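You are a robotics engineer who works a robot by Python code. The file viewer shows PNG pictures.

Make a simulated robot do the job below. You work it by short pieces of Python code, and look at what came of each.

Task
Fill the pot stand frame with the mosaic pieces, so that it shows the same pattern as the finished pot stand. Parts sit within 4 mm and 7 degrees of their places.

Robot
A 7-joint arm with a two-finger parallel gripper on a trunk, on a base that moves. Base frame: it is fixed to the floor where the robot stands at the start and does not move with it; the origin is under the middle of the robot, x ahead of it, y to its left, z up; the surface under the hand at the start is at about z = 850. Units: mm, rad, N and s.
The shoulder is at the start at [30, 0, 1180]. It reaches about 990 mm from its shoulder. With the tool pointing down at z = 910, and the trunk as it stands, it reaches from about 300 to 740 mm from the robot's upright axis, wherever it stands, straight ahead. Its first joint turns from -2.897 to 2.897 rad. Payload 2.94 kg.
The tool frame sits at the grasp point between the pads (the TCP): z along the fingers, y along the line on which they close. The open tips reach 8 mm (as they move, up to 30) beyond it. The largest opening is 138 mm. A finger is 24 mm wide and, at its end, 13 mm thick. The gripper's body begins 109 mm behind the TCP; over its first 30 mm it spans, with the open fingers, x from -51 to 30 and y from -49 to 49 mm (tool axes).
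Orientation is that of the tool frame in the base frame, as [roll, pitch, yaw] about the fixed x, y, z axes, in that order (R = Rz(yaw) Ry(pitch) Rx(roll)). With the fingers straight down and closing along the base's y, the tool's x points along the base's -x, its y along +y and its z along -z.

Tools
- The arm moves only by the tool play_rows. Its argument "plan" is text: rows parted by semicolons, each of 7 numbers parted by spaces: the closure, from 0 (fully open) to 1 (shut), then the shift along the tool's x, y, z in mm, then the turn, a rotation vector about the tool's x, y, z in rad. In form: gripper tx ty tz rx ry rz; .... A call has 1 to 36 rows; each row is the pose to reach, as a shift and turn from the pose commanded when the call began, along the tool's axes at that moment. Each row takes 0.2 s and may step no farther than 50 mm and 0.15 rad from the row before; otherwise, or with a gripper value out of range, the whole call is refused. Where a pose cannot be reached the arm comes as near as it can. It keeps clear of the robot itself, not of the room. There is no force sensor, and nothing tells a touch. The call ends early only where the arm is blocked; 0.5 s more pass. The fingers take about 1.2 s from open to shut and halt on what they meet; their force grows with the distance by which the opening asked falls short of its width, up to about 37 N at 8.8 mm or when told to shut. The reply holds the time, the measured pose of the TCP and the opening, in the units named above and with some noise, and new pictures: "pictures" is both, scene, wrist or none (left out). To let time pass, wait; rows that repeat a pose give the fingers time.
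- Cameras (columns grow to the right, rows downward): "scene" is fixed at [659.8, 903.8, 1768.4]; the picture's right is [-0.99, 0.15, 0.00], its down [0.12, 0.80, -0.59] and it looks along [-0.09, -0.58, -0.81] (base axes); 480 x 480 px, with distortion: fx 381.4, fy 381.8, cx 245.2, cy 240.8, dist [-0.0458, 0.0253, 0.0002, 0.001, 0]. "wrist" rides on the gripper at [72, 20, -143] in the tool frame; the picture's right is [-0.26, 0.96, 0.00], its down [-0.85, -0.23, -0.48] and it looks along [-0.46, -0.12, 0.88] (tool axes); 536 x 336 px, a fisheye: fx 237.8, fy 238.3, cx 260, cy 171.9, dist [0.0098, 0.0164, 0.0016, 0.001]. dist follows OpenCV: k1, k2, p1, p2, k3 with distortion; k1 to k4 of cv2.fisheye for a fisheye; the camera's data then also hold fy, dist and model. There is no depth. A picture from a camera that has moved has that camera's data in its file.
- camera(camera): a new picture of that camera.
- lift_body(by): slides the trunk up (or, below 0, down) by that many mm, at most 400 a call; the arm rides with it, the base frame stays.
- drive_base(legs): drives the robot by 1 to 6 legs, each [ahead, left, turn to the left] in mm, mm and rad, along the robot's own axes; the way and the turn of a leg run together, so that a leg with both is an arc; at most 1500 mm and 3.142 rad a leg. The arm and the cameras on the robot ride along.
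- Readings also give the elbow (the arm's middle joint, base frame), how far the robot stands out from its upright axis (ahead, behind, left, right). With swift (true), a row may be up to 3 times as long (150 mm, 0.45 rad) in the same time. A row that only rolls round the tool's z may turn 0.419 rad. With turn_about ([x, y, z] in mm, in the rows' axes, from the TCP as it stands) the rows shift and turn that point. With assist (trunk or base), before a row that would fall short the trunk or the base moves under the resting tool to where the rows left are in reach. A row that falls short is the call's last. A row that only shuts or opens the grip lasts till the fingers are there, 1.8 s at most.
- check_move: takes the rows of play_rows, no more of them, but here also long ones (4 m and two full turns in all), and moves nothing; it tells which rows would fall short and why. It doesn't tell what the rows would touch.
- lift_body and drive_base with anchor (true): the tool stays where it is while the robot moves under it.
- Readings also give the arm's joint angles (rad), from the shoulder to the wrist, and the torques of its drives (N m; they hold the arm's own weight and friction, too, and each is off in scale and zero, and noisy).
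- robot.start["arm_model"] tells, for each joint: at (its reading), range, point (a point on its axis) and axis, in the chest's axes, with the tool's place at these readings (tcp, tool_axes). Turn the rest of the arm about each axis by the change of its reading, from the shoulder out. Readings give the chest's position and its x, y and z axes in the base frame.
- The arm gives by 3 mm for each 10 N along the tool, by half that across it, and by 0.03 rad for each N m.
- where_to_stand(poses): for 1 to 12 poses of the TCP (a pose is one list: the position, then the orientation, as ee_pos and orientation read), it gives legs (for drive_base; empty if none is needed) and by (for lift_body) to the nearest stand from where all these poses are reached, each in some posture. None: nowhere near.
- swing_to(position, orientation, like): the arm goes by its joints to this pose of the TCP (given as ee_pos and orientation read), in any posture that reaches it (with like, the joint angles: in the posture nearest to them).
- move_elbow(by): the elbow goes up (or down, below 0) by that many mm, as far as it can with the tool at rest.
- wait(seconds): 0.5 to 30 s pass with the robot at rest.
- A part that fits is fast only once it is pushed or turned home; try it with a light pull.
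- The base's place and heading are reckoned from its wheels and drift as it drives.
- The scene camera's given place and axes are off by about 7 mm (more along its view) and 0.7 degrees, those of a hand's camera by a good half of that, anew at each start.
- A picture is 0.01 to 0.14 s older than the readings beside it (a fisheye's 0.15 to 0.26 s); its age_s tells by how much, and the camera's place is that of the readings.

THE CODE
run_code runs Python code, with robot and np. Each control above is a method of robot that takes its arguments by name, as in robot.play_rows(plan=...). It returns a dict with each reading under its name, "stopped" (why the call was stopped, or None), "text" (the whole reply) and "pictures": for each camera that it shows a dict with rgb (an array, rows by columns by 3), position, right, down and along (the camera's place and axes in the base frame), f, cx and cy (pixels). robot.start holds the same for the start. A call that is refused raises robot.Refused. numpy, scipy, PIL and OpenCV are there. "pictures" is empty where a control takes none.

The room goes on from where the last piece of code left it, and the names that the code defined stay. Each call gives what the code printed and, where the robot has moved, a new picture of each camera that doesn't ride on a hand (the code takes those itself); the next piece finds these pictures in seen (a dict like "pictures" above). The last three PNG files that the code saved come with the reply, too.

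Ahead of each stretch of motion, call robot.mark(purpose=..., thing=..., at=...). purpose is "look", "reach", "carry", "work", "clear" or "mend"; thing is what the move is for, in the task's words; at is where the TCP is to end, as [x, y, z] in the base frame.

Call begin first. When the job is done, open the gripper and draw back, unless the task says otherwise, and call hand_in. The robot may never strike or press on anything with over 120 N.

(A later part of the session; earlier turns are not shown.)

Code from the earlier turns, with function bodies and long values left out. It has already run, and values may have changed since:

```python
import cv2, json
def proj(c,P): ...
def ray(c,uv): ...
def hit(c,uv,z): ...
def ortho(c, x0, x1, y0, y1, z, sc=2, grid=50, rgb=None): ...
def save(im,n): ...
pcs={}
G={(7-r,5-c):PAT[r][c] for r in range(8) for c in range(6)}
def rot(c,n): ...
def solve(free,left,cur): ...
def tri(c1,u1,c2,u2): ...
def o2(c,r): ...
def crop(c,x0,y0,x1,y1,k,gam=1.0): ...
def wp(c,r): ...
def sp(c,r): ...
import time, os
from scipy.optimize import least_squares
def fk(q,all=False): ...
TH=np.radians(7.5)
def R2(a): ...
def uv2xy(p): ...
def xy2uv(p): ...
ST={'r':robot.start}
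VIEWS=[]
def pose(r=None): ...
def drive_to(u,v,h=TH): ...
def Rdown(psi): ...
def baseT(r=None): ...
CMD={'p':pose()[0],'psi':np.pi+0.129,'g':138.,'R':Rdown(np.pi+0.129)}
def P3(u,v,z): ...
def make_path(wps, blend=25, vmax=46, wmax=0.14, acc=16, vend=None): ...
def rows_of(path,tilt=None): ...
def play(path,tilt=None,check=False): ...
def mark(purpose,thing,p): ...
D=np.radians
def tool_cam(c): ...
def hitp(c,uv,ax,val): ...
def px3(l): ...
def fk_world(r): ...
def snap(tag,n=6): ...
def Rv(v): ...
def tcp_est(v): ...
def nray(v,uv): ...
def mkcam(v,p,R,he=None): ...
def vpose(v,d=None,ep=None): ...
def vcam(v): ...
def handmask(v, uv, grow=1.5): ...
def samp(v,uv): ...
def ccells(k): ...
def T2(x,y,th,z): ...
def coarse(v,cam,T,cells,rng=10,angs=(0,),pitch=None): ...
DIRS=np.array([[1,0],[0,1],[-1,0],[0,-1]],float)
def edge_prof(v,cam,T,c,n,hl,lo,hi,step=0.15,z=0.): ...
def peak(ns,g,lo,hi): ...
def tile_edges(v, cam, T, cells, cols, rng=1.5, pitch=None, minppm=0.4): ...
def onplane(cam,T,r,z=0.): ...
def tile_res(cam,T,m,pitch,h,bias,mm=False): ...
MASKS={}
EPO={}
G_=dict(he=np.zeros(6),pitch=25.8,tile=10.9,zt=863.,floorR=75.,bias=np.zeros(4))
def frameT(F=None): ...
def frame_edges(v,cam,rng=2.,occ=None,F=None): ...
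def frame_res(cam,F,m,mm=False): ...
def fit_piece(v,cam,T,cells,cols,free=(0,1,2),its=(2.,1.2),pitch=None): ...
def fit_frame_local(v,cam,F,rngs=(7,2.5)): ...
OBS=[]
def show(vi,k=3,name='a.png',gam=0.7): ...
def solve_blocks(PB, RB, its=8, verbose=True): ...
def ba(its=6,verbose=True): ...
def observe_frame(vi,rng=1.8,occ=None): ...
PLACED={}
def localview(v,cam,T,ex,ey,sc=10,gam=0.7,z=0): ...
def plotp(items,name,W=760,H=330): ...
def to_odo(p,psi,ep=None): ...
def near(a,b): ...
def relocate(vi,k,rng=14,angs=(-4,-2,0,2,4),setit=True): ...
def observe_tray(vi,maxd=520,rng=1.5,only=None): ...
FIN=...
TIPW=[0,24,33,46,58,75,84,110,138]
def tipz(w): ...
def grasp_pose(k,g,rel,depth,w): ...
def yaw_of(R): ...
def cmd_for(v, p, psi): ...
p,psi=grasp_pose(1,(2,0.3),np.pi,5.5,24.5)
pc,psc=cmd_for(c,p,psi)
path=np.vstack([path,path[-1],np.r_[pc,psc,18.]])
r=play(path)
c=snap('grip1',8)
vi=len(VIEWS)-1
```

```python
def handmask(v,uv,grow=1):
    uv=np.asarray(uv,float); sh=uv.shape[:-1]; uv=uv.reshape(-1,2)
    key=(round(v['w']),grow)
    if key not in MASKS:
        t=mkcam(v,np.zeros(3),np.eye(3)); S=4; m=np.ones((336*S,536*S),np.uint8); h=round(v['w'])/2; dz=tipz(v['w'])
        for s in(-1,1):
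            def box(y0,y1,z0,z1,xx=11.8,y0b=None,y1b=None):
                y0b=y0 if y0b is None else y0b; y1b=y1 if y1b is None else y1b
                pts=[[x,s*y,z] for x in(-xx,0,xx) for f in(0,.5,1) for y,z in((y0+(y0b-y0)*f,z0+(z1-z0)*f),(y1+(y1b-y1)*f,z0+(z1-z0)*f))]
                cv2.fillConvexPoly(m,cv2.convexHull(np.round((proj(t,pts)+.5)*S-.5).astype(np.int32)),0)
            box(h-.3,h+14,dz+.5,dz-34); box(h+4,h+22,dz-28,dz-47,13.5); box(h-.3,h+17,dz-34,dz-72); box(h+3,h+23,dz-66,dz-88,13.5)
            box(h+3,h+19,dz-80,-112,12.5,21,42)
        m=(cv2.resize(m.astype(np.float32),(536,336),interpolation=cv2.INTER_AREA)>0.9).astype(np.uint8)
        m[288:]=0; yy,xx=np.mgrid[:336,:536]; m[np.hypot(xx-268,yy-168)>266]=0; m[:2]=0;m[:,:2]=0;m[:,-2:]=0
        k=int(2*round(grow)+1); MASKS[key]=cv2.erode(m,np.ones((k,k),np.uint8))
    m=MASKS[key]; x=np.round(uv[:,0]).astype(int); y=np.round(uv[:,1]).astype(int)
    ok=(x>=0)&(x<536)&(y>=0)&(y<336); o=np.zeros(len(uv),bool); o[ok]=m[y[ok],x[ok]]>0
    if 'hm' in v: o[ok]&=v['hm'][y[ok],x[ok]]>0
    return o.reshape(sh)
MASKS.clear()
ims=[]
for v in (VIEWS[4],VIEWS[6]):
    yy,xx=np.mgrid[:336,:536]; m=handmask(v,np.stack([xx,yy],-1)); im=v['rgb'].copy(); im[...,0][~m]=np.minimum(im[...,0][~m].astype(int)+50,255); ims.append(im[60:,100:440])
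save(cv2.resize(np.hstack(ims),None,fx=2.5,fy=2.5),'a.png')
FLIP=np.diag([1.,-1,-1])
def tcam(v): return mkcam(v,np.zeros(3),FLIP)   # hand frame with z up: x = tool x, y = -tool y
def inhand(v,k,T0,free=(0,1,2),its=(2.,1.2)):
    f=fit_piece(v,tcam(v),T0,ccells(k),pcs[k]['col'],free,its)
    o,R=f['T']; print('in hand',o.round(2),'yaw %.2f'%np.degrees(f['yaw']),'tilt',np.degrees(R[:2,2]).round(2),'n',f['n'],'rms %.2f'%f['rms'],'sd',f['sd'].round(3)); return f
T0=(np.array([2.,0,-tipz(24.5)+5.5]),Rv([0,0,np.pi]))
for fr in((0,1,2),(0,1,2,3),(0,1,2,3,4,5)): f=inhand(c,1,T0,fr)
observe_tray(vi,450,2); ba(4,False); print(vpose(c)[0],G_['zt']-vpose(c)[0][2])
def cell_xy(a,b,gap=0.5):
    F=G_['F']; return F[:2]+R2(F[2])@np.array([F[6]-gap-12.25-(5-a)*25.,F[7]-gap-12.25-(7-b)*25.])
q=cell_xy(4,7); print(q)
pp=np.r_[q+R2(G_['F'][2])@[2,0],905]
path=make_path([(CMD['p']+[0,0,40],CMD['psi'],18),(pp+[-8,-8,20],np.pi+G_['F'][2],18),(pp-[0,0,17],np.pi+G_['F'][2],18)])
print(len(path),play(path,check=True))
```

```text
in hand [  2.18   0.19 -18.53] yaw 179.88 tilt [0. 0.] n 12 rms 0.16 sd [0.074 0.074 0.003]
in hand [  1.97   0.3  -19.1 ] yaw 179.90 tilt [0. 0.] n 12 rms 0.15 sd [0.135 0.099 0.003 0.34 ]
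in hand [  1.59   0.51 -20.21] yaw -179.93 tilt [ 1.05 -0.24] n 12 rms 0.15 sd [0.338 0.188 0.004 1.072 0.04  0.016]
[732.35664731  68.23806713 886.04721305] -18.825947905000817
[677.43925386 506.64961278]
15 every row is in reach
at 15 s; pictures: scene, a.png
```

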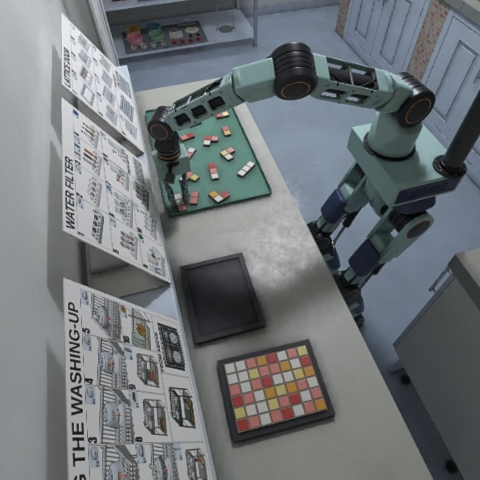

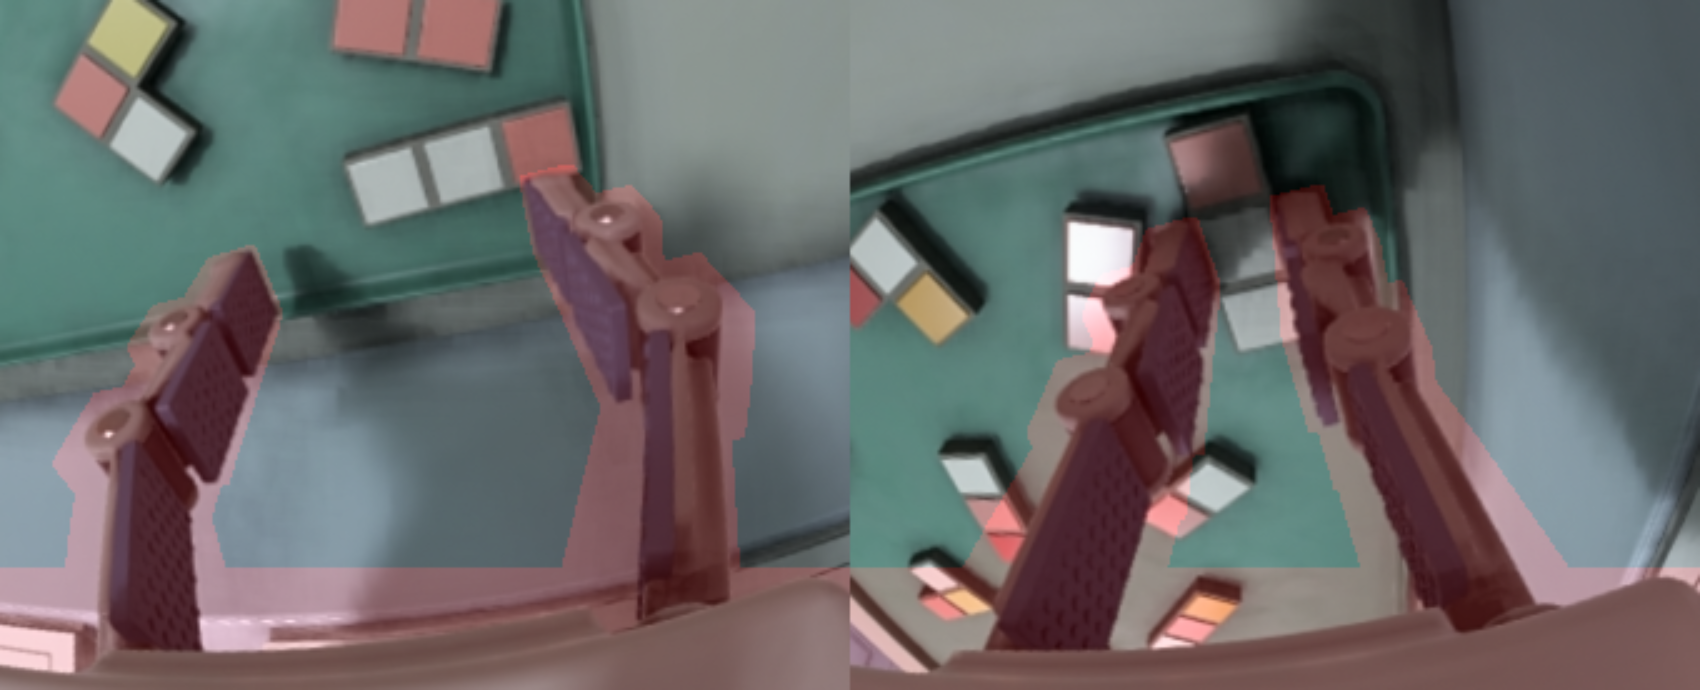

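```python
HAND={'k':1,'T':(np.array([2.1,0.2,-18.8]),Rv([0,0,D(179.9)]))}
def tcp_for(xy,th,ztop):
    o,R=HAND['T']; psi=near(th-yaw_of(R),np.pi+TH)
    return np.r_[np.asarray(xy)-R2(psi)@o[:2],ztop-o[2]],psi
Fa=G_['F'][2]
p,psi=tcp_for(cell_xy(4,7)+R2(Fa)@[-2.5,-2.5],Fa,884)
mark('carry','mosaic piece (pink-white-white bar)',p-[0,0,12])
pc,psc=to_odo(p,psi)
path=make_path([(CMD['p']+[0,0,40],CMD['psi'],18),(pc+[-3,-3,24],psc,18),(pc,psc,18)],blend=[22,20],vend=9)
r=play(path)
c=snap('over1',10); vi=len(VIEWS)-1
f=inhand(c,1,HAND['T'],(0,1,2,3)); f=inhand(c,1,HAND['T'])
save(crop(c,0,0,536,336,3,0.6),'a.png')
```

```text
t 19.1 rows 16 uvz [736.1 410.6 901.6] err [-1.1 -1.1 -1.2] rot [ 7. -1.  0.] w 24.9 q [-0.55  1.28 -0.23  0.62  0.23  1.25  0.43] 
in hand [  3.4    0.37 -16.6 ] yaw -179.35 tilt [0. 0.] n 12 rms 0.20 sd [0.238 0.117 0.003 0.534]
in hand [  2.66   0.72 -18.8 ] yaw -179.44 tilt [0. 0.] n 12 rms 0.25 sd [0.069 0.121 0.004]
at 19 s; pictures: scene, a.png
```

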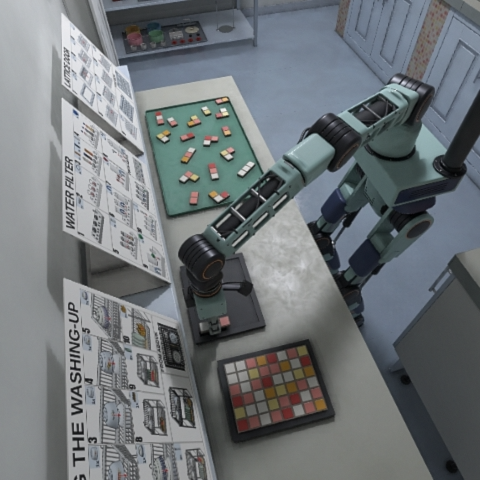

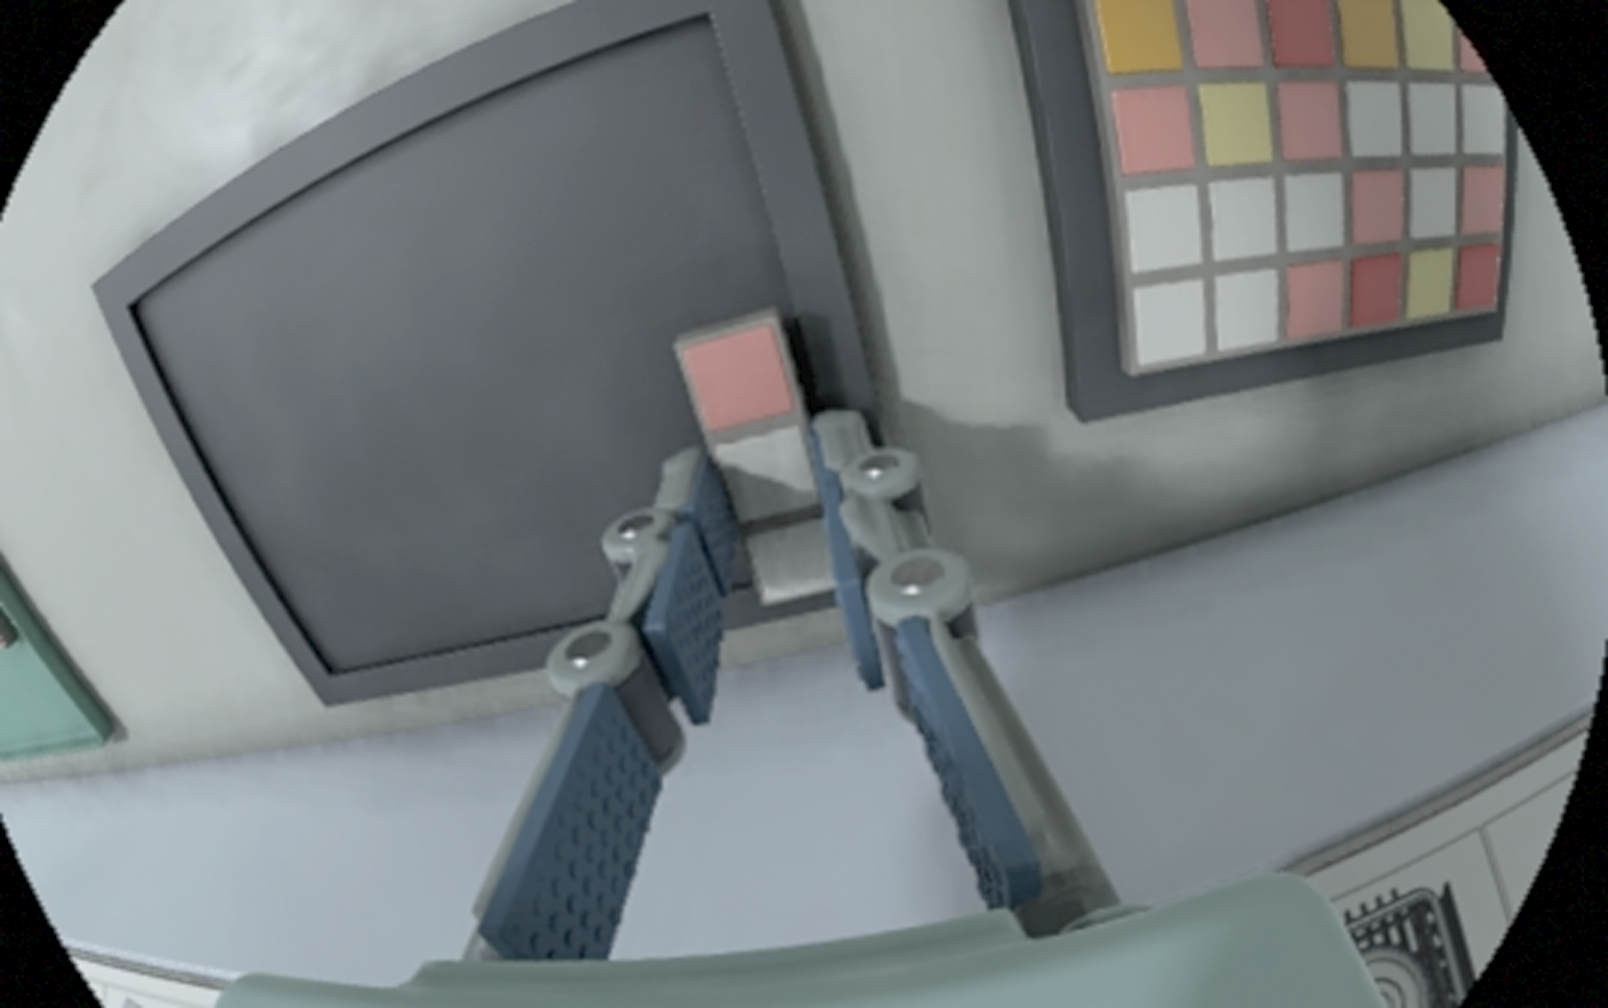

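```python
def piece_mask(v,cam,T,cells,grow=2.0,hgt=11.):
    m=np.ones((336,536),np.uint8); o,R=T
    for cc in cells*25.:
        pts=np.array([[cc[0]+sx*(12.4+grow),cc[1]+sy*(12.4+grow),z] for sx in(-1,0,1) for sy in(-1,0,1) for z in(0,-hgt)])
        cv2.fillConvexPoly(m,cv2.convexHull(np.round(proj(cam,pts@R.T+o)).astype(np.int32)),0)
    return m
c['hm']=piece_mask(c,tcam(c),HAND['T'],ccells(1))
observe_frame(vi,3.); ba(4,False); observe_frame(vi,1.5); X,SD=ba(); print(c['d'],SD['v',vi])
def frame_report(vi):
    v=VIEWS[vi]; m=[o for o in OBS if o['vi']==vi and o['kind']=='frame'][0]['m']; e=frame_res(vcam(v),G_['F'],m,True)
    for code in range(6):
        for n in DIRS:
            k=(m['a'][:,4]==code)&(m['a'][:,2:4]==n).all(1)
            if k.sum()>1: print('  ',code,n,k.sum(),np.median(e[k]).round(2),e[k].std().round(2),e[k].round(1) if k.sum()<20 else '')
frame_report(vi); show(vi,gam=0.6)
hm=c.pop('hm')
T=(np.array([2.1,0.2,-18.8]),Rv([0,0,np.pi]))
save(np.hstack([localview(v,tcam(v),T,46,28,11) for v in VIEWS[6:8]]),'b.png'); c['hm']=hm
```

```text
cost 224.2 n par 107
he [0.3616 2.5245 3.3448 0.0003 0.0026 0.0066] +- [0.2962 0.2434 2.31   0.0011 0.0012 0.0013]
geo [ 25.0712  10.2987 867.3532 870.    ] +- [ 0.0874  0.0486  2.3813 19.996 ]
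bias [-0.1777  0.2928  0.2999 -0.2086] +- [0.1292 0.0462 0.1013 0.1308]
F [648.1298 414.257    0.0998 864.9726  89.8834 115.3848  76.2764 101.6887  11.1092   4.0939] +- [0.4464 0.3941 0.0016 2.3558 0.1589 0.1899 0.1788 0.2195 0.3013 0.4628]
fin [11.5526  2.4341 23.9878 23.5207 20.6712] +- [0.1442 2.33   2.3948 2.3965 2.3736]
finres [-0.3 -0.  -0.1  0.3 -0.8 -0.3  0.3 -0.   0.4  0.  -0.  -0.1  0.5  0.1  1.   0.4  0.6  0.  -0.9  0.2  0.2 -0.2 -0.1  0.2 -0.4  0.1]
[-0.14972706  0.07098262 -0.10134895 -0.00012932 -0.00016909 -0.00043671] [0.43119058 0.44876245 0.42442765 0.00135584 0.00129008 0.00120754]
   0 [1. 0.] 7 0.02 0.11 [ 0.   0.   0.  -0.   0.3  0.   0.2]
   0 [-1.  0.] 13 0.01 0.03 [-0.  -0.   0.  -0.  -0.   0.   0.  -0.   0.   0.   0.1  0.  -0. ]
   0 [ 0. -1.] 13 -0.06 0.06 [ 0.   0.   0.   0.  -0.  -0.1 -0.1 -0.1 -0.1 -0.1 -0.1 -0.1 -0.1]
   3 [1. 0.] 7 -0.09 0.05 [-0.1 -0.1 -0.1 -0.1  0.  -0.1 -0.1]
   3 [ 0. -1.] 11 0.06 0.05 [ 0.1  0.1  0.1  0.1  0.   0.   0.1  0.1  0.1 -0.  -0. ]
   4 [0. 1.] 5 -0.14 0.05 [-0.1 -0.2 -0.1 -0.2 -0.1]
   5 [ 0. -1.] 11 0.04 0.05 [ 0.   0.1  0.   0.1  0.1  0.1  0.   0.  -0.  -0.1  0.1]
at 19 s; pictures: a.png, b.png
```

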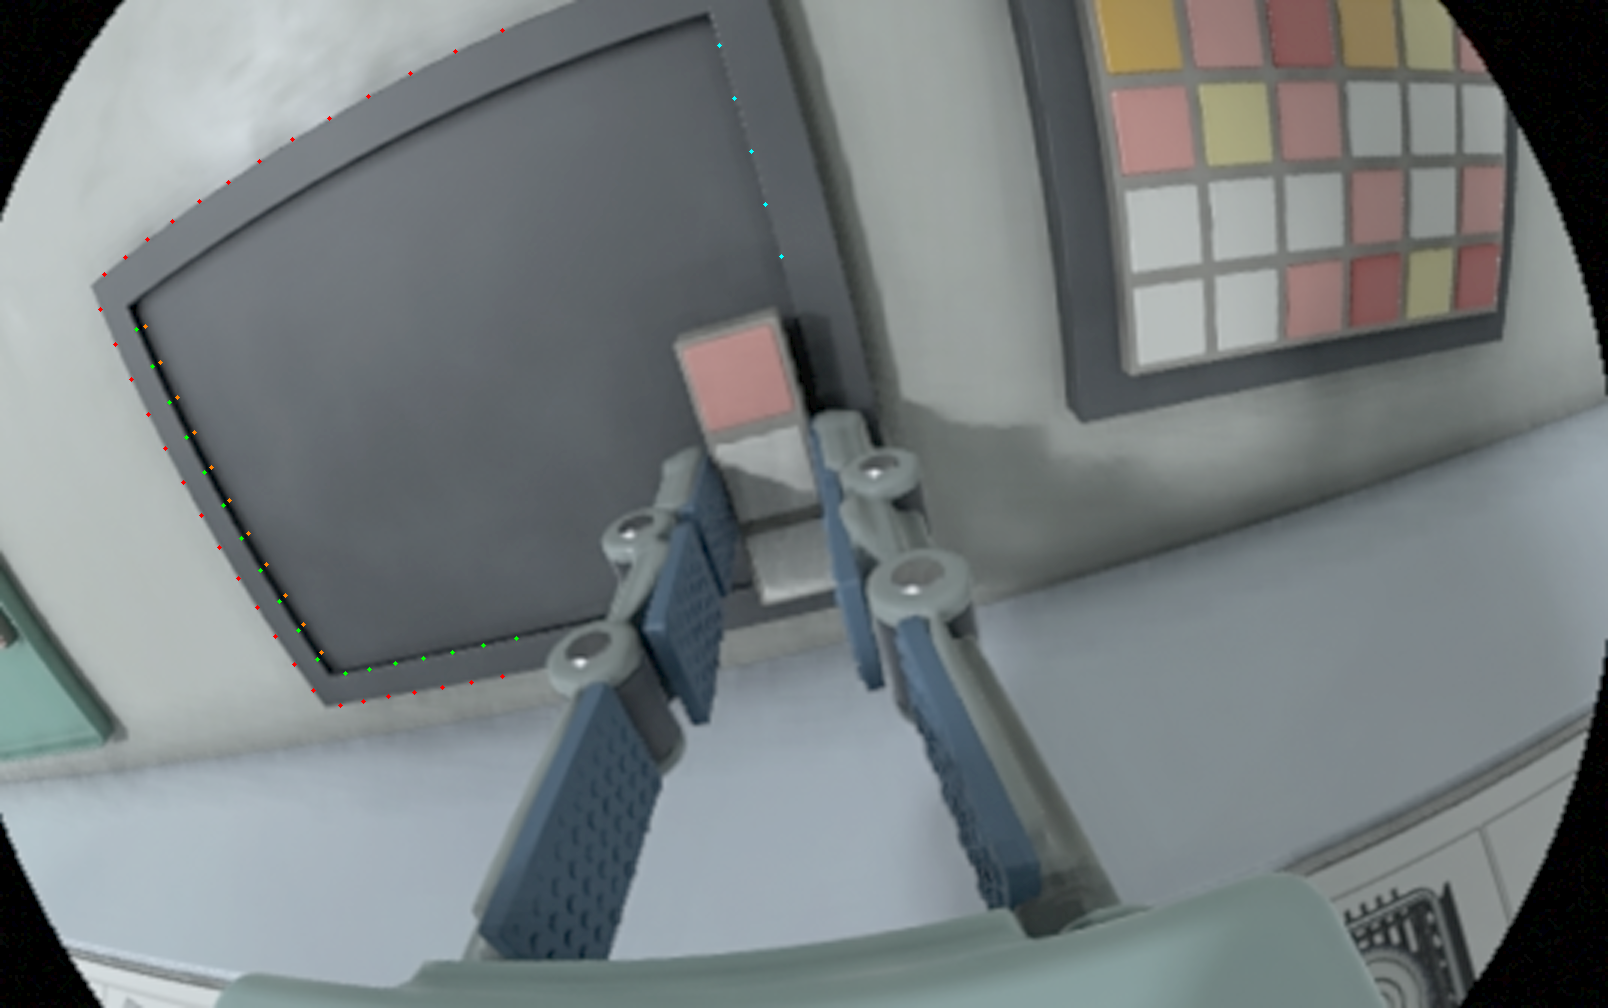

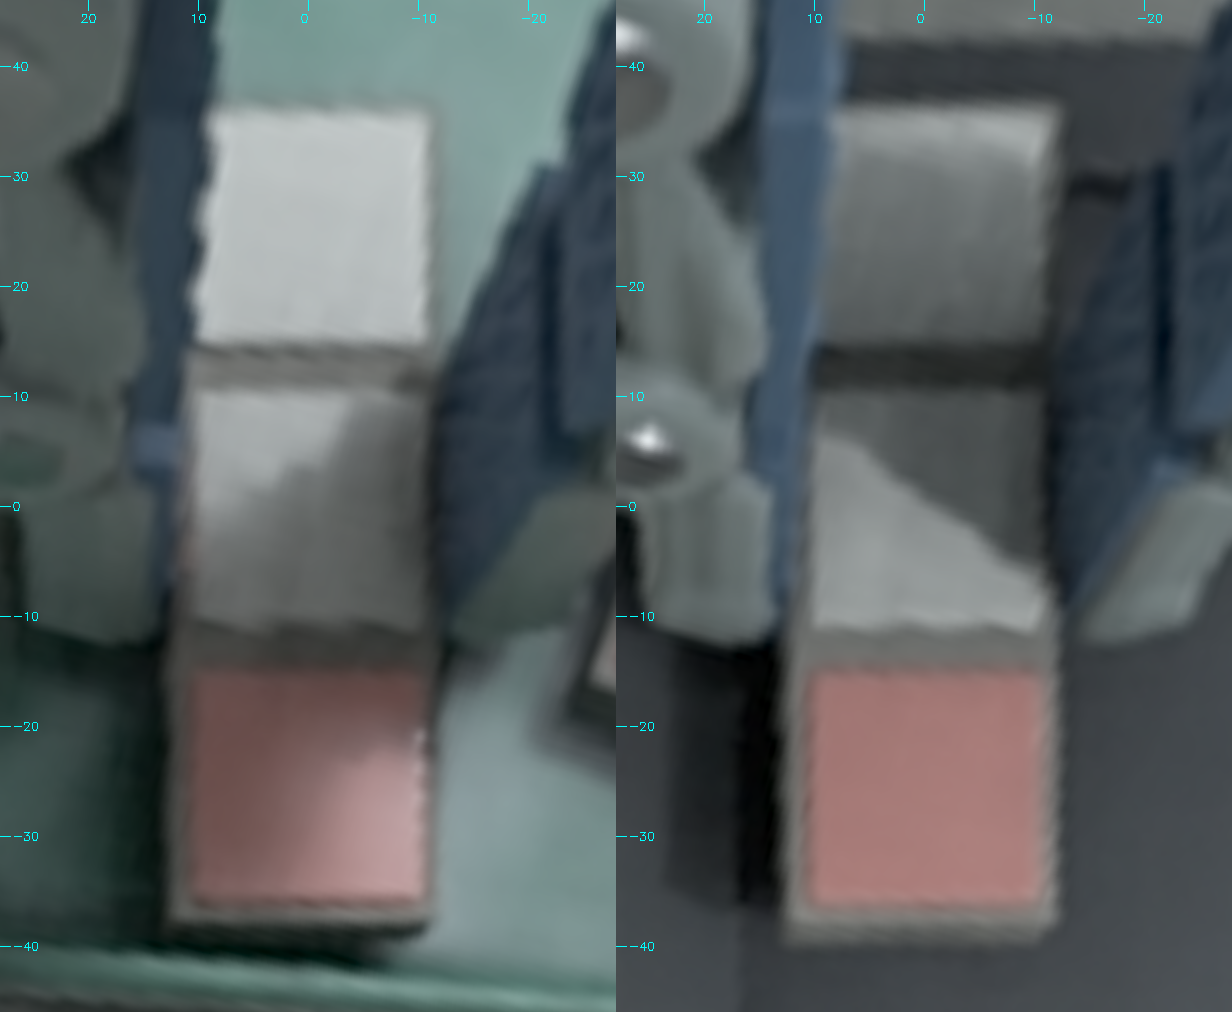

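```python
MC=np.array([[i-3.5,j-2.5] for i in range(8) for j in range(6)],float); MCOL=''.join(G[i,j] for i in range(8) for j in range(6))
v=VIEWS[7]; cam=vcam(v)
def fit_model(v,zt,verbose=True):
    cam=vcam(v); T=T2(549,675,D(4.3),zt)
    b=coarse(v,cam,T,MC,rng=11,angs=D([-1,0,1]),pitch=25.3); T=(b[1],b[2]); x=np.r_[T[0][:2],yaw_of(T[1]),25.3,10.5]
    for rg in(2.,1.3):
        m=tile_edges(v,cam,T2(*x[:3],zt),MC,MCOL,rg,x[3],minppm=0.4)
        s=least_squares(lambda x:tile_res(cam,T2(*x[:3],zt),m,x[3],x[4],np.zeros(4))/0.2,x,loss='soft_l1',x_scale=[1,1,.01,.1,.1]); x=s.x
    e=tile_res(cam,T2(*x[:3],zt),m,x[3],x[4],np.zeros(4),True); a=m['a']
    if verbose: print(zt,x.round(3),len(e),'rms',e.std().round(3),{cn:(np.median(e[(a[:,9]==i)&(a[:,8]==0)]).round(2),e[(a[:,9]==i)&(a[:,8]==0)].std().round(2)) for i,cn in enumerate('WYPOR')})
    return x,m
for vi_ in(7,1,0):
    for zt in(870,873,876): fit_model(VIEWS[vi_],zt)
v2=dict(v); v2.pop('spl'); v2['f32']=(255*(v['f32']/255)**2.2*2).astype(np.float32); fl=G_['floorR']; G_['floorR']=30; fit_model(v2,873); G_['floorR']=fl
save(localview(v,cam,T2(*fit_model(v,873,False)[0][:3],873),118,95,5.5),'a.png')
```

```text
870 [559.117 672.818   0.065  25.587  10.624] 159 rms 0.238 {'W': (np.float64(0.02), np.float64(0.16)), 'Y': (np.float64(0.07), np.float64(0.15)), 'P': (np.float64(-0.1), np.float64(0.24)), 'O': (np.float64(0.02), np.float64(0.09)), 'R': (np.float64(0.34), np.float64(0.26))}
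873 [559.866 670.092   0.065  25.139  10.437] 159 rms 0.233 {'W': (np.float64(0.02), np.float64(0.16)), 'Y': (np.float64(0.07), np.float64(0.15)), 'P': (np.float64(-0.09), np.float64(0.23)), 'O': (np.float64(0.02), np.float64(0.09)), 'R': (np.float64(0.33), np.float64(0.25))}
876 [560.615 667.365   0.065  24.692  10.251] 159 rms 0.229 {'W': (np.float64(0.02), np.float64(0.16)), 'Y': (np.float64(0.06), np.float64(0.14)), 'P': (np.float64(-0.09), np.float64(0.23)), 'O': (np.float64(0.02), np.float64(0.09)), 'R': (np.float64(0.32), np.float64(0.25))}
870 [561.383 671.654   0.065  25.704  10.746] 62 rms 0.543 {'W': (np.float64(0.1), np.float64(0.38)), 'Y': (np.float64(-0.18), np.float64(0.22)), 'P': (np.float64(-0.66), np.float64(0.42)), 'O': (np.float64(0.05), np.float64(0.37)), 'R': (np.float64(0.16), np.float64(0.8))}
873 [559.632 669.473   0.065  25.554  10.725] 64 rms 0.553 {'W': (np.float64(-0.05), np.float64(0.39)), 'Y': (np.float64(-0.17), np.float64(0.29)), 'P': (np.float64(-0.64), np.float64(0.45)), 'O': (np.float64(0.04), np.float64(0.4)), 'R': (np.float64(0.08), np.float64(0.81))}
876 [557.745 667.218   0.065  25.347  10.656] 66 rms 0.52 {'W': (np.float64(-0.07), np.float64(0.39)), 'Y': (np.float64(-0.13), np.float64(0.31)), 'P': (np.float64(-0.61), np.float64(0.47)), 'O': (np.float64(0.07), np.float64(0.41)), 'R': (np.float64(0.31), np.float64(0.67))}
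numpy/_core/fromnumeric.py:3860: RuntimeWarning: Mean of empty slice.
  return _methods._mean(a, axis=axis, dtype=dtype,
numpy/_core/_methods.py:144: RuntimeWarning: invalid value encountered in scalar divide
  ret = ret.dtype.type(ret / rcount)
numpy/_core/_methods.py:222: RuntimeWarning: Degrees of freedom <= 0 for slice
  ret = _var(a, axis=axis, dtype=dtype, out=out, ddof=ddof,
numpy/_core/_methods.py:180: RuntimeWarning: invalid value encountered in divide
  arrmean = um.true_divide(arrmean, div, out=arrmean,
numpy/_core/_methods.py:214: RuntimeWarning: invalid value encountered in scalar divide
  ret = ret.dtype.type(ret / rcount)
870 [560.882 719.544   0.082  26.693  11.052] 9 rms 0.236 {'W': (np.float64(-0.42), np.float64(0.0)), 'Y': (np.float64(0.02), np.float64(0.05)), 'P': (np.float64(0.21), np.float64(0.1)), 'O': (np.float64(nan), np.float64(nan)), 'R': (np.float64(-0.43), np.float64(0.0))}
873 [ 527.665 1110.469    0.072   25.644   10.703] 0 rms nan {'W': (np.float64(nan), np.float64(nan)), 'Y': (np.float64(nan), np.float64(nan)), 'P': (np.float64(nan), np.float64(nan)), 'O': (np.float64(nan), np.float64(nan)), 'R': (np.float64(nan), np.float64(nan))}
876 [563.016 579.633   0.068  25.348  10.461] 27 rms 0.378 {'W': (np.float64(-0.23), np.float64(0.42)), 'Y': (np.float64(-0.4), np.float64(0.13)), 'P': (np.float64(-0.2), np.float64(0.21)), 'O': (np.float64(0.29), np.float64(0.25)), 'R': (np.float64(nan), np.float64(nan))}
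873 [559.859 670.103   0.065  25.149  10.311] 159 rms 0.212 {'W': (np.float64(0.01), np.float64(0.16)), 'Y': (np.float64(0.07), np.float64(0.14)), 'P': (np.float64(-0.09), np.float64(0.2)), 'O': (np.float64(0.05), np.float64(0.06)), 'R': (np.float64(-0.25), np.float64(0.24))}
at 19 s; pictures: a.png
```

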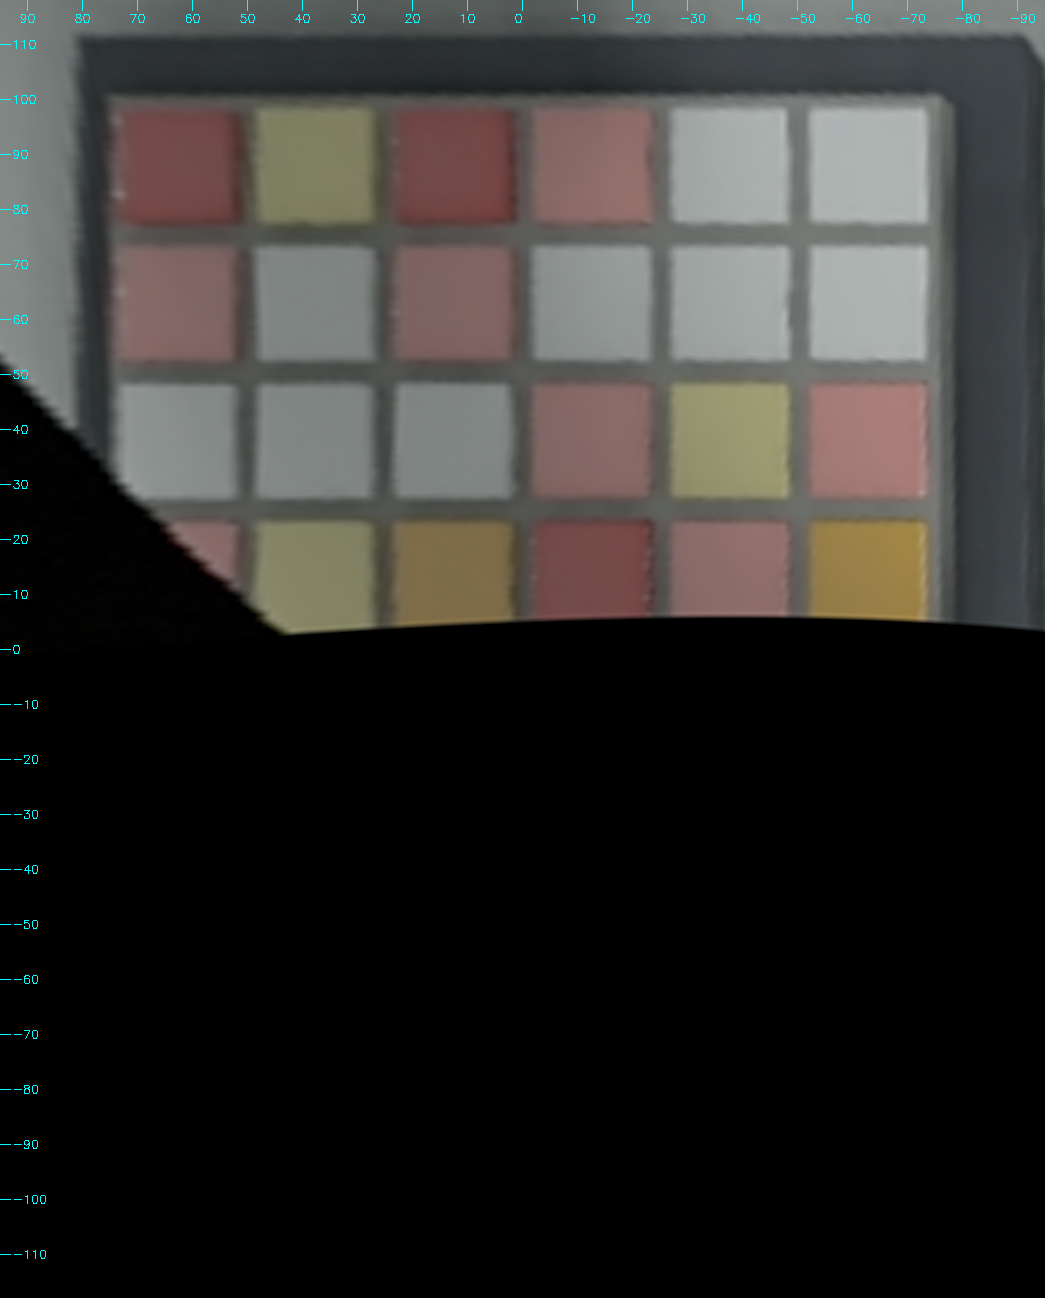

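```python
G_['zf']=872.8; PITCH=25.2; HB=12.3
def f2w(l): F=G_['F']; return F[:2]+R2(F[2])@np.asarray(l,float)
def w2f(p): F=G_['F']; return (np.asarray(p)[...,:2]-F[:2])@R2(F[2])
def held_pose(v):
    p,R=vpose(v); R=R@FLIP; o,Rh=HAND['T']; return p+R@o,R@Rh
def cmd_held(v,l,dth,ztop):
    # command that brings the held piece's centre to frame point l with yaw dth against the frame
    o,Rp=held_pose(v); pa,Ra=vpose(v); e=EPO[v['ep']]
    dpsi=near(G_['F'][2]+dth-yaw_of(Rp),0); tgt=np.r_[f2w(l),ztop]
    pn=tgt-Rv([0,0,dpsi])@(o-pa)
    return v['cmd']['p']+Rv([0,0,-e[2]])@(pn-pa),v['cmd']['psi']+dpsi
HAND['T']=(np.array([2.35,0.1,-18.6]),Rv([0,0,np.pi]))
o,Rp=held_pose(c); print(w2f(o),o[2],np.degrees(yaw_of(Rp)-G_['F'][2]))
F=G_['F']; L=np.array([F[6]-0.3-HB-PITCH,F[7]-0.3-HB]); print(L)
p1,ps=cmd_held(c,L-[1.6,1.6],0,874.2); p2,ps=cmd_held(c,L,0,873.2); print(CMD['p'],p1,p2,ps-CMD['psi'])
mark('carry','mosaic piece (pink-white-white bar)',p2)
path=make_path([(p1,ps,18)],acc=5,vend=3)
path=np.vstack([path,np.r_[(p1+p2)/2,ps,18],np.r_[p2,ps,18]])
r=play(path)
c=snap('set1',8); vi=len(VIEWS)-1; c['contact']=True
c['hm']=piece_mask(c,tcam(c),HAND['T'],ccells(1))
observe_frame(vi,3.); ba(4,False); observe_frame(vi,1.5); X,SD=ba(); print(c['d']); frame_report(vi)
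o,Rp=held_pose(c); print(w2f(o)-L,o[2],np.degrees(yaw_of(Rp)-G_['F'][2]))
hm=c.pop('hm'); f=inhand(c,1,HAND['T'])
save(np.hstack([localview(v,tcam(v),HAND['T'],46,28,11) for v in VIEWS[7:9]]),'b.png'); c['hm']=hm
```

```text
[34.57988022 85.32020725] 883.2284270259524 0.10557527637670522
[38.47636088 89.08866086]
[677.26911094 504.32485724 902.8       ] [679.33861077 506.70700521 893.77157297] [680.7712994  508.45840559 892.77157297] -0.001842636181476287
t 20.5 rows 6 uvz [739.8 414.3 893.1] err [-1.4 -1.2  0.3] rot [-5.  2.  2.] w 24.9 q [-0.54  1.35 -0.23  0.5   0.23  1.3   0.45] 
cost 226.5 n par 113
he [0.4161 2.5104 3.3574 0.0003 0.0022 0.0066] +- [0.2895 0.2358 2.3099 0.0011 0.0011 0.0013]
geo [ 25.0686  10.2976 867.4122 870.    ] +- [ 0.0867  0.0484  2.3782 19.996 ]
bias [-0.1781  0.2933  0.2982 -0.2105] +- [0.1292 0.0463 0.1013 0.1307]
F [648.1574 414.237    0.0997 865.0956  89.9    115.3654  76.2427 101.6838  11.0974   4.1308] +- [0.4254 0.3736 0.0015 2.3518 0.1497 0.1835 0.1538 0.1975 0.2987 0.3253]
fin [11.5538  2.425  23.9651 23.4982 20.6528] +- [0.1442 2.3298 2.3941 2.3958 2.373 ]
finres [-0.3 -0.  -0.1  0.3 -0.8 -0.3  0.3 -0.   0.4  0.  -0.  -0.1  0.5  0.1  1.   0.4  0.6  0.  -0.9  0.2  0.2 -0.2 -0.1  0.2 -0.4  0.1]
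[ 0.13208848  0.09160342 -1.00033473  0.00030883 -0.0015475   0.00039779]
   0 [1. 0.] 8 0.03 0.07 [-0.  -0.   0.   0.1  0.   0.1  0.2  0.1]
   0 [-1.  0.] 12 0.01 0.02 [-0.  0. -0. -0.  0.  0. -0.  0.  0.  0.  0. -0.]
   0 [ 0. -1.] 13 -0.0 0.07 [ 0.1  0.1  0.   0.   0.1  0.  -0.  -0.  -0.1 -0.1 -0.1 -0.1 -0.1]
   3 [1. 0.] 7 -0.14 0.08 [-0.1 -0.1 -0.  -0.2 -0.  -0.2 -0.2]
   3 [-1.  0.] 7 0.03 0.04 [-0.1 -0.  -0.   0.   0.   0.1  0. ]
   3 [ 0. -1.] 11 0.05 0.05 [ 0.1  0.1  0.1  0.1 -0.   0.1  0.   0.   0.1 -0.  -0.1]
   4 [0. 1.] 4 -0.03 0.05 [-0.1 -0.   0.1 -0. ]
   5 [ 0. -1.] 11 -0.02 0.05 [ 0.   0.   0.  -0.  -0.1 -0.  -0.  -0.  -0.1 -0.1 -0. ]
[-0.88925133  0.03231702] 873.778469143254 0.1090242019937781
in hand [  2.7    0.72 -18.6 ] yaw -179.50 tilt [0. 0.] n 12 rms 0.26 sd [0.079 0.119 0.004]
at 20 s; pictures: scene, b.png
```

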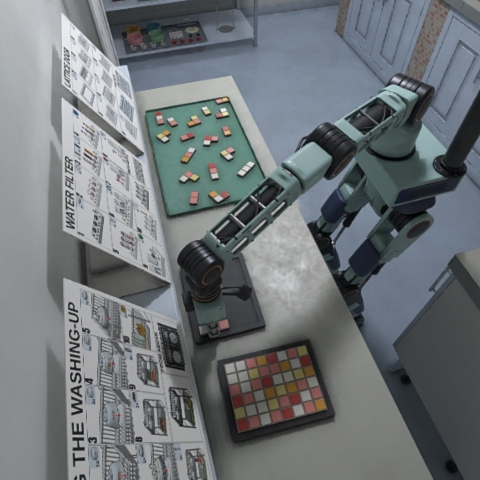

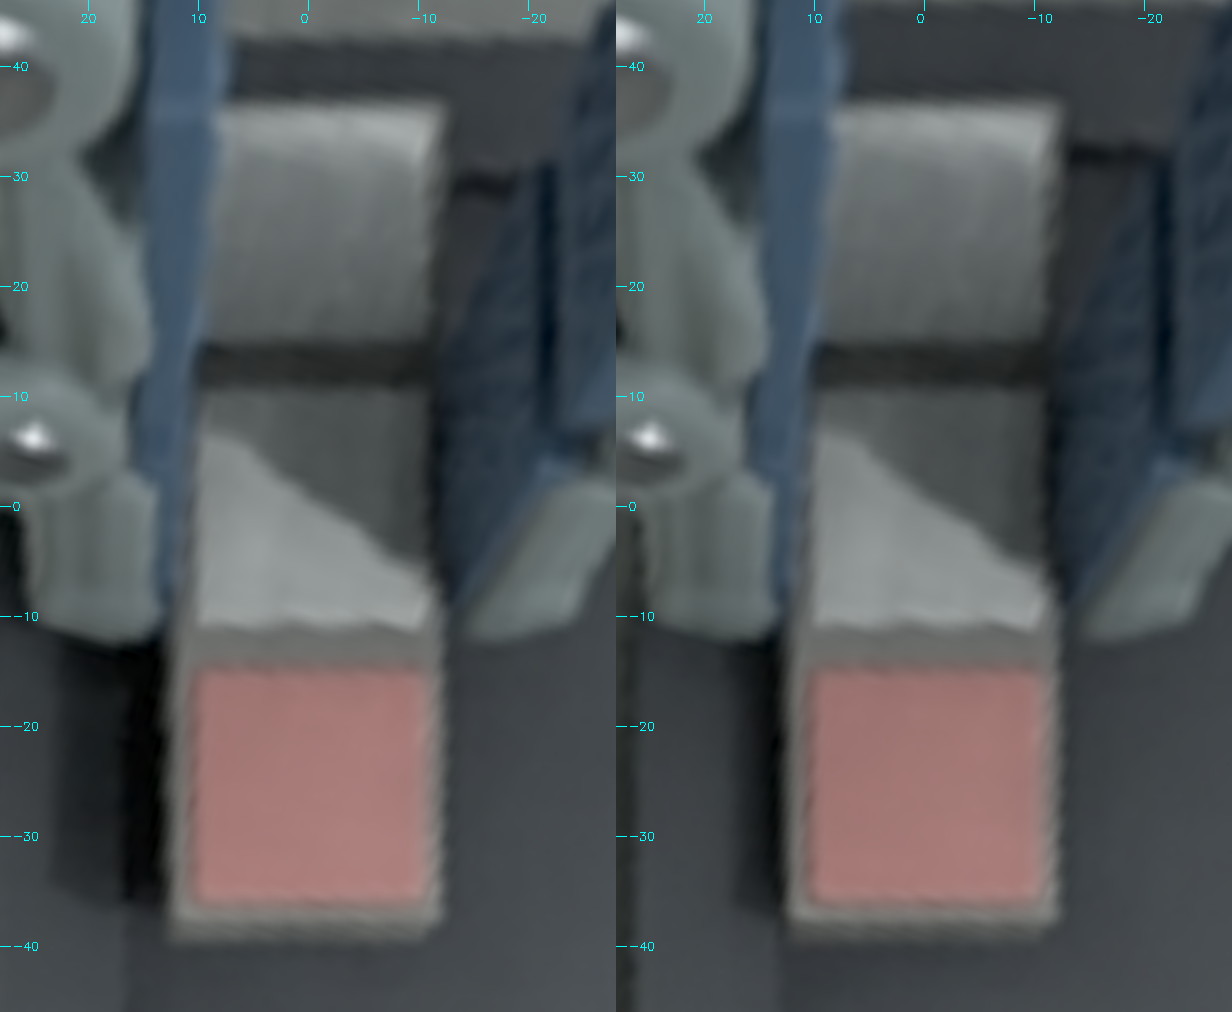

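```python
p2,ps=cmd_held(c,L,0,873.0); print(p2-CMD['p'])
mark('clear','mosaic piece (pink-white-white bar)',p2)
r=play([np.r_[p2,ps,18],np.r_[p2,ps,18],np.r_[p2,ps,32]])
c=snap('rel1',8); vi=len(VIEWS)-1; c['contact']=True
PLACED[1,0]=np.r_[f2w(L),G_['F'][2]]; G_['zf']=872.8
c['hm']=piece_mask(c,vcam(c),T2(*PLACED[1,0],G_['zf']),ccells(1))
observe_frame(vi,3.); ba(4,False); observe_frame(vi,1.5); X,SD=ba(4,False); G_['zf']=872.8; c.pop('hm')
f=fit_piece(c,vcam(c),T2(*PLACED[1,0],G_['zf']),ccells(1),pcs[1]['col']); print(w2f(f['T'][0])-L,np.degrees(f['yaw']-G_['F'][2]),f['n'],f['rms'])
save(localview(c,vcam(c),(np.r_[f2w(L),872.8],Rv([0,0,G_['F'][2]])),56,38,10),'b.png')
```

```text
[ 0.88883282  0.051943   -0.77846914]
t 21.6 rows 3 uvz [741.7 412.9 892.3] err [-0.2 -2.3  0.3] rot [-1.  1.  4.] w 31.9 q [-0.53  1.35 -0.23  0.5   0.23  1.31  0.45] 
[-0.35889207 -0.83930142] 0.5424010414537223 16 0.20178281058707295
at 22 s; pictures: scene, b.png
```

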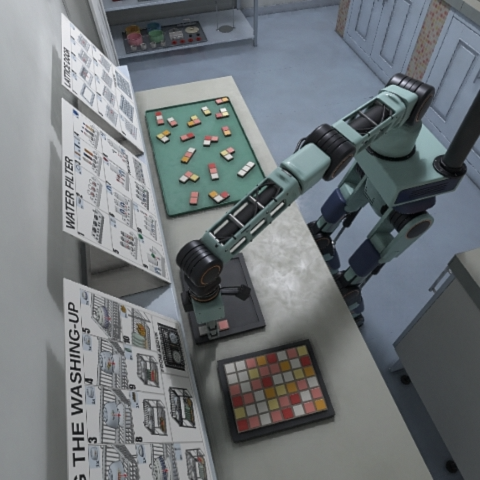

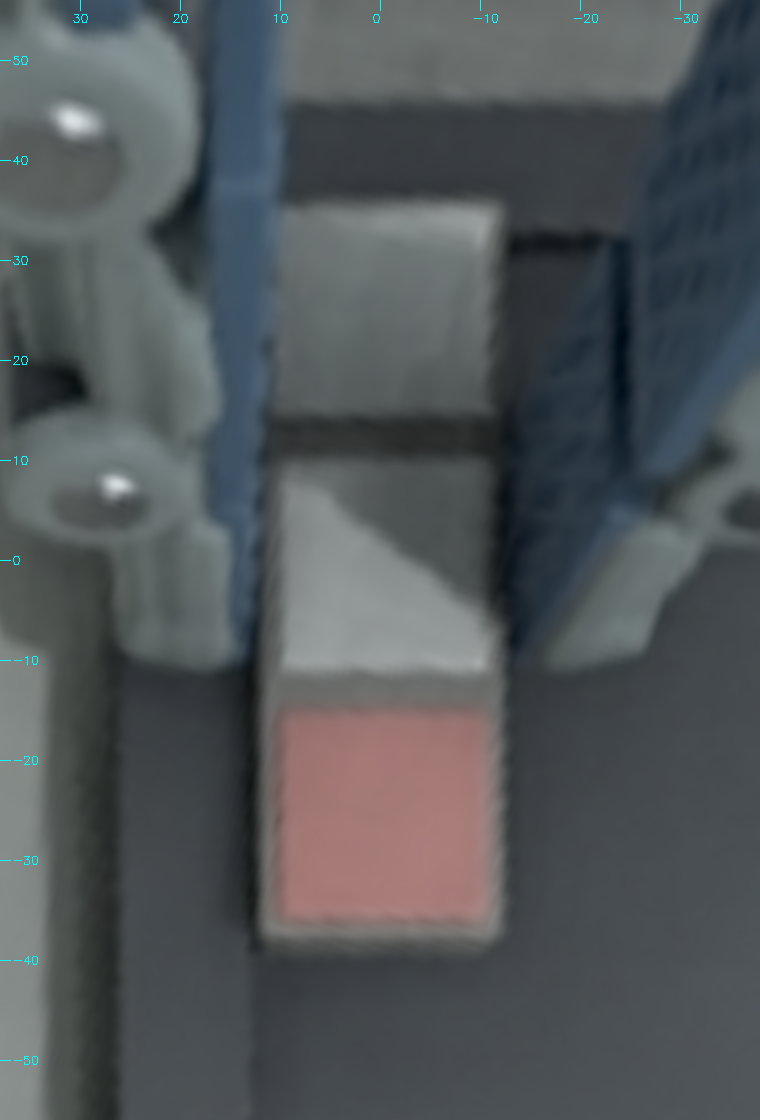

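```python
from scipy.special import ndtr
# grout colour against each tile colour, from inner joints
rat={k:[] for k in 'WYPOR'}
def collect(v,cam,T,cells,cols,pitch):
    for cc,col in zip(cells,cols):
        for n in DIRS:
            if not (np.abs(cells-(cc+n)).sum(1)<.1).any(): continue
            e=edge_prof(v,cam,T,cc*pitch,n,4,7,13.2)
            if e is None or e[2]<1.0: continue
            rat[col].append(e[1][-6:-2].mean(0)/e[1][:6].mean(0))
x,m=fit_model(VIEWS[7],873,False); collect(VIEWS[7],vcam(VIEWS[7]),T2(*x[:3],873),MC,MCOL,x[3])
for k in(1,2,4): collect(VIEWS[4],vcam(VIEWS[4]),T2(*pcs[k]['pose'],G_['zt']),ccells(k),pcs[k]['col'],25.1)
KG={k:np.median(a,0) for k,a in rat.items()}; print({k:(len(rat[k]),a.round(2),np.std(rat[k],0).round(2)) for k,a in KG.items()})
def tile_edges(v,cam,T,cells,cols,rng=1.5,pitch=None,minppm=0.45):
    pitch=pitch or G_['pitch']; h=G_['tile']; o,R=T; out=[]; pc=R.T@(cam['position']-o)
    for ci,(c,col) in enumerate(zip(cells,cols)):
        for n in DIRS:
            nb=np.where(np.abs(cells-(c+n)).sum(1)<.1)[0]; outer=not len(nb); t=np.array([-n[1],n[0]])
            tn=((pc[:2]-c*pitch)@n-h)/pc[2]; mw=max(0.2,1.8+1.2*tn) if outer else 4.0
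            for s in(-4.3,4.3):
                cc=c*pitch+n*h+t*s; lo=-rng-1.8; hi=(mw+1.0 if outer else 2.4)+0.4*rng
                e=edge_prof(v,cam,T,cc,n,3.8,lo,hi,step=0.25)
                if e is None or e[2]<minppm: continue
                ns,pr,ppm=e; ins=pr[:3].mean(0)
                if ins[0]<35 or ins[0]<ins[1]*0.86 or ins[2]>ins[0]*1.25: continue
                sg=0.62/ppm; ds=np.arange(-rng,rng+.01,0.1); s1=ndtr((ns[None]-ds[:,None])/sg); s2=ndtr((ns[None]-ds[:,None]-mw)/sg)
                A=np.stack([1-s1,s1-s2,s2],-1); AA=np.einsum('dni,dnj->dij',A,A); cost=np.zeros(len(ds)); con=np.zeros(len(ds))
                for ch in range(3):
                    pv=np.array([-KG[col][ch],1,0]); Pm=0.8*np.outer(pv,pv)+0.01*np.outer([0,1,-1],[0,1,-1])+1e-6*np.eye(3)
                    b=np.einsum('dni,n->di',A,pr[:,ch]); x=np.linalg.solve(AA+Pm,b[...,None])[...,0]
                    cost+=pr[:,ch]@pr[:,ch]-(b*x).sum(1); con+=(x[:,0]-x[:,1])**2
                i=cost.argmin()
                if i==0 or i==len(ds)-1: continue
                den=cost[i-1]-2*cost[i]+cost[i+1]; d=ds[i]+0.05*(cost[i-1]-cost[i+1])/den
                s2_=cost[i]/(3*len(ns))+1.0; sd=np.sqrt(2*s2_*(4/ppm*2)/(den/0.01))*ppm   # px
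                if np.sqrt(con[i])<12: continue
                wgt=min(1,0.15/np.hypot(sd,0.08))*(0.7 if outer else 1)
                uv=proj(cam,R@np.r_[cc+n*d,0]+o)
                out.append([uv[0],uv[1],c[0],c[1],n[0],n[1],ppm,wgt,outer,'WYPOR'.index(col),d])
    out=np.array(out).reshape(-1,11)
    return dict(a=out,r=nray(v,out[:,:2]) if len(out) else np.zeros((0,3)))
G_['tile']=10.5; G_['bias']=np.zeros(4); G_['pitch']=25.2
t=time.time()
for rep in range(2):
    for j in range(7): observe_tray(j,420,1.6)
    X,SD=ba(5,rep==1)
print(time.time()-t); G_['zf']=872.8
for j in(6,7,8):
    v=VIEWS[j]; hm=v.pop('hm',None); inhand(v,1,HAND['T']); inhand(v,1,HAND['T'],(0,1,2,3))
    if hm is not None: v['hm']=hm
f=fit_piece(c,vcam(c),T2(*PLACED[1,0],G_['zf']),ccells(1),pcs[1]['col']); print(w2f(f['T'][0])-L,np.degrees(f['yaw']-G_['F'][2]),f['n'],f['rms'])
print(np.c_[f['m']['a'][:,2:],tile_res(vcam(c),f['T'],f['m'],G_['pitch'],G_['tile'],G_['bias'],True)].round(2))
```

```text
{'W': (23, array([0.56, 0.55, 0.53], dtype=float32), array([0.05, 0.05, 0.05], dtype=float32)), 'Y': (6, array([0.54, 0.56, 0.8 ], dtype=float32), array([0.05, 0.05, 0.08], dtype=float32)), 'P': (18, array([0.57, 0.83, 0.8 ], dtype=float32), array([0.04, 0.09, 0.1 ], dtype=float32)), 'O': (3, array([0.54, 0.67, 1.39], dtype=float32), array([0.04, 0.07, 0.31], dtype=float32)), 'R': (3, array([0.61, 1.14, 1.1 ], dtype=float32), array([0.01, 0.05, 0.05], dtype=float32))}
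cost 140.9 n par 119
he [0.4071 2.5615 3.4317 0.001  0.0018 0.006 ] +- [0.2851 0.2365 2.3099 0.0011 0.0011 0.0013]
geo [ 25.1758  10.34   867.7425 870.    ] +- [ 0.0931  0.0517  2.3824 19.996 ]
bias [-0.3784  0.1353 -0.3611  0.2503] +- [0.1358 0.0512 0.0921 0.1463]
F [648.3062 414.1788   0.1002 865.3218  89.8671 115.3091  76.2062 101.6421  11.0995   4.132 ] +- [0.4087 0.3589 0.0015 2.3497 0.1442 0.1795 0.1424 0.1853 0.2978 0.2653]
fin [11.5485  2.3681 23.7897 23.3213 20.5087] +- [0.144  2.3298 2.3939 2.3956 2.3729]
finres [-0.3 -0.1 -0.2  0.2 -0.7 -0.3  0.4 -0.   0.3  0.  -0.1 -0.1  0.5  0.1  1.   0.4  0.6 -0.  -0.8  0.2  0.1 -0.2 -0.2  0.2 -0.3  0.1]
1.1331264972686768
in hand [  2.36   0.3  -18.6 ] yaw 179.71 tilt [0. 0.] n 14 rms 0.18 sd [0.083 0.095 0.004]
in hand [  2.8    0.11 -17.47] yaw 179.76 tilt [0. 0.] n 14 rms 0.14 sd [0.243 0.124 0.003 0.543]
in hand [  2.61   0.44 -18.6 ] yaw 179.69 tilt [0. 0.] n 14 rms 0.21 sd [0.072 0.106 0.004]
in hand [  3.31   0.08 -16.55] yaw 179.73 tilt [0. 0.] n 14 rms 0.06 sd [0.211 0.12  0.003 0.477]
in hand [  2.58   0.45 -18.6 ] yaw 179.71 tilt [0. 0.] n 14 rms 0.15 sd [0.071 0.102 0.004]
in hand [  3.15   0.16 -16.89] yaw 179.76 tilt [0. 0.] n 14 rms 0.10 sd [0.216 0.12  0.003 0.486]
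[-0.39543582 -0.48640755] -0.08454584420784081 22 0.16533741097212049
[[-1.    0.    1.    0.    1.33  0.85  0.    2.   -0.06 -0.07]
 [-1.    0.    1.    0.    1.33  0.81  0.    2.   -0.09 -0.1 ]
 [-1.    0.    0.    1.    1.43  0.7   1.    2.    0.07 -0.06]
 [-1.    0.    0.    1.    1.45  0.7   1.    2.    0.08 -0.05]
 [-1.    0.   -1.    0.    1.43  0.7   1.    2.   -0.03 -0.12]
 [-1.    0.   -1.    0.    1.42  0.7   1.    2.   -0.04 -0.13]
 [-1.    0.    0.   -1.    1.4   0.7   1.    2.    0.09 -0.05]
 [-1.    0.    0.   -1.    1.38  0.7   1.    2.    0.05 -0.08]
 [ 0.    0.    1.    0.    1.19  1.    0.    0.    0.18  0.16]
 [ 0.    0.    1.    0.    1.19  0.98  0.    0.   -0.   -0.01]
 [ 0.    0.    0.    1.    1.35  0.51  1.    0.   -0.04 -0.17]
 [ 0.    0.    0.    1.    1.38  0.7   1.    0.   -0.35 -0.48]
 [ 0.    0.   -1.    0.    1.31  1.    0.    0.    0.32  0.47]
 [ 0.    0.   -1.    0.    1.3   1.    0.    0.    0.4   0.55]
 [ 0.    0.    0.   -1.    1.33  0.65  1.    0.   -0.53 -0.66]
 [ 0.    0.    0.   -1.    1.31  0.45  1.    0.   -1.02 -1.15]
 [ 1.    0.    1.    0.    1.04  0.61  1.    0.    0.38  0.23]
 [ 1.    0.    1.    0.    1.04  0.7   1.    0.    0.25  0.1 ]
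 [ 1.    0.   -1.    0.    1.17  1.    0.    0.   -0.24 -0.03]
 [ 1.    0.   -1.    0.    1.16  1.    0.    0.   -0.3  -0.08]
 [ 1.    0.    0.   -1.    1.25  0.7   1.    0.    0.04 -0.09]
 [ 1.    0.    0.   -1.    1.23  0.66  1.    0.    0.28  0.16]]
at 22 s; pictures: none, as the robot has not moved
```

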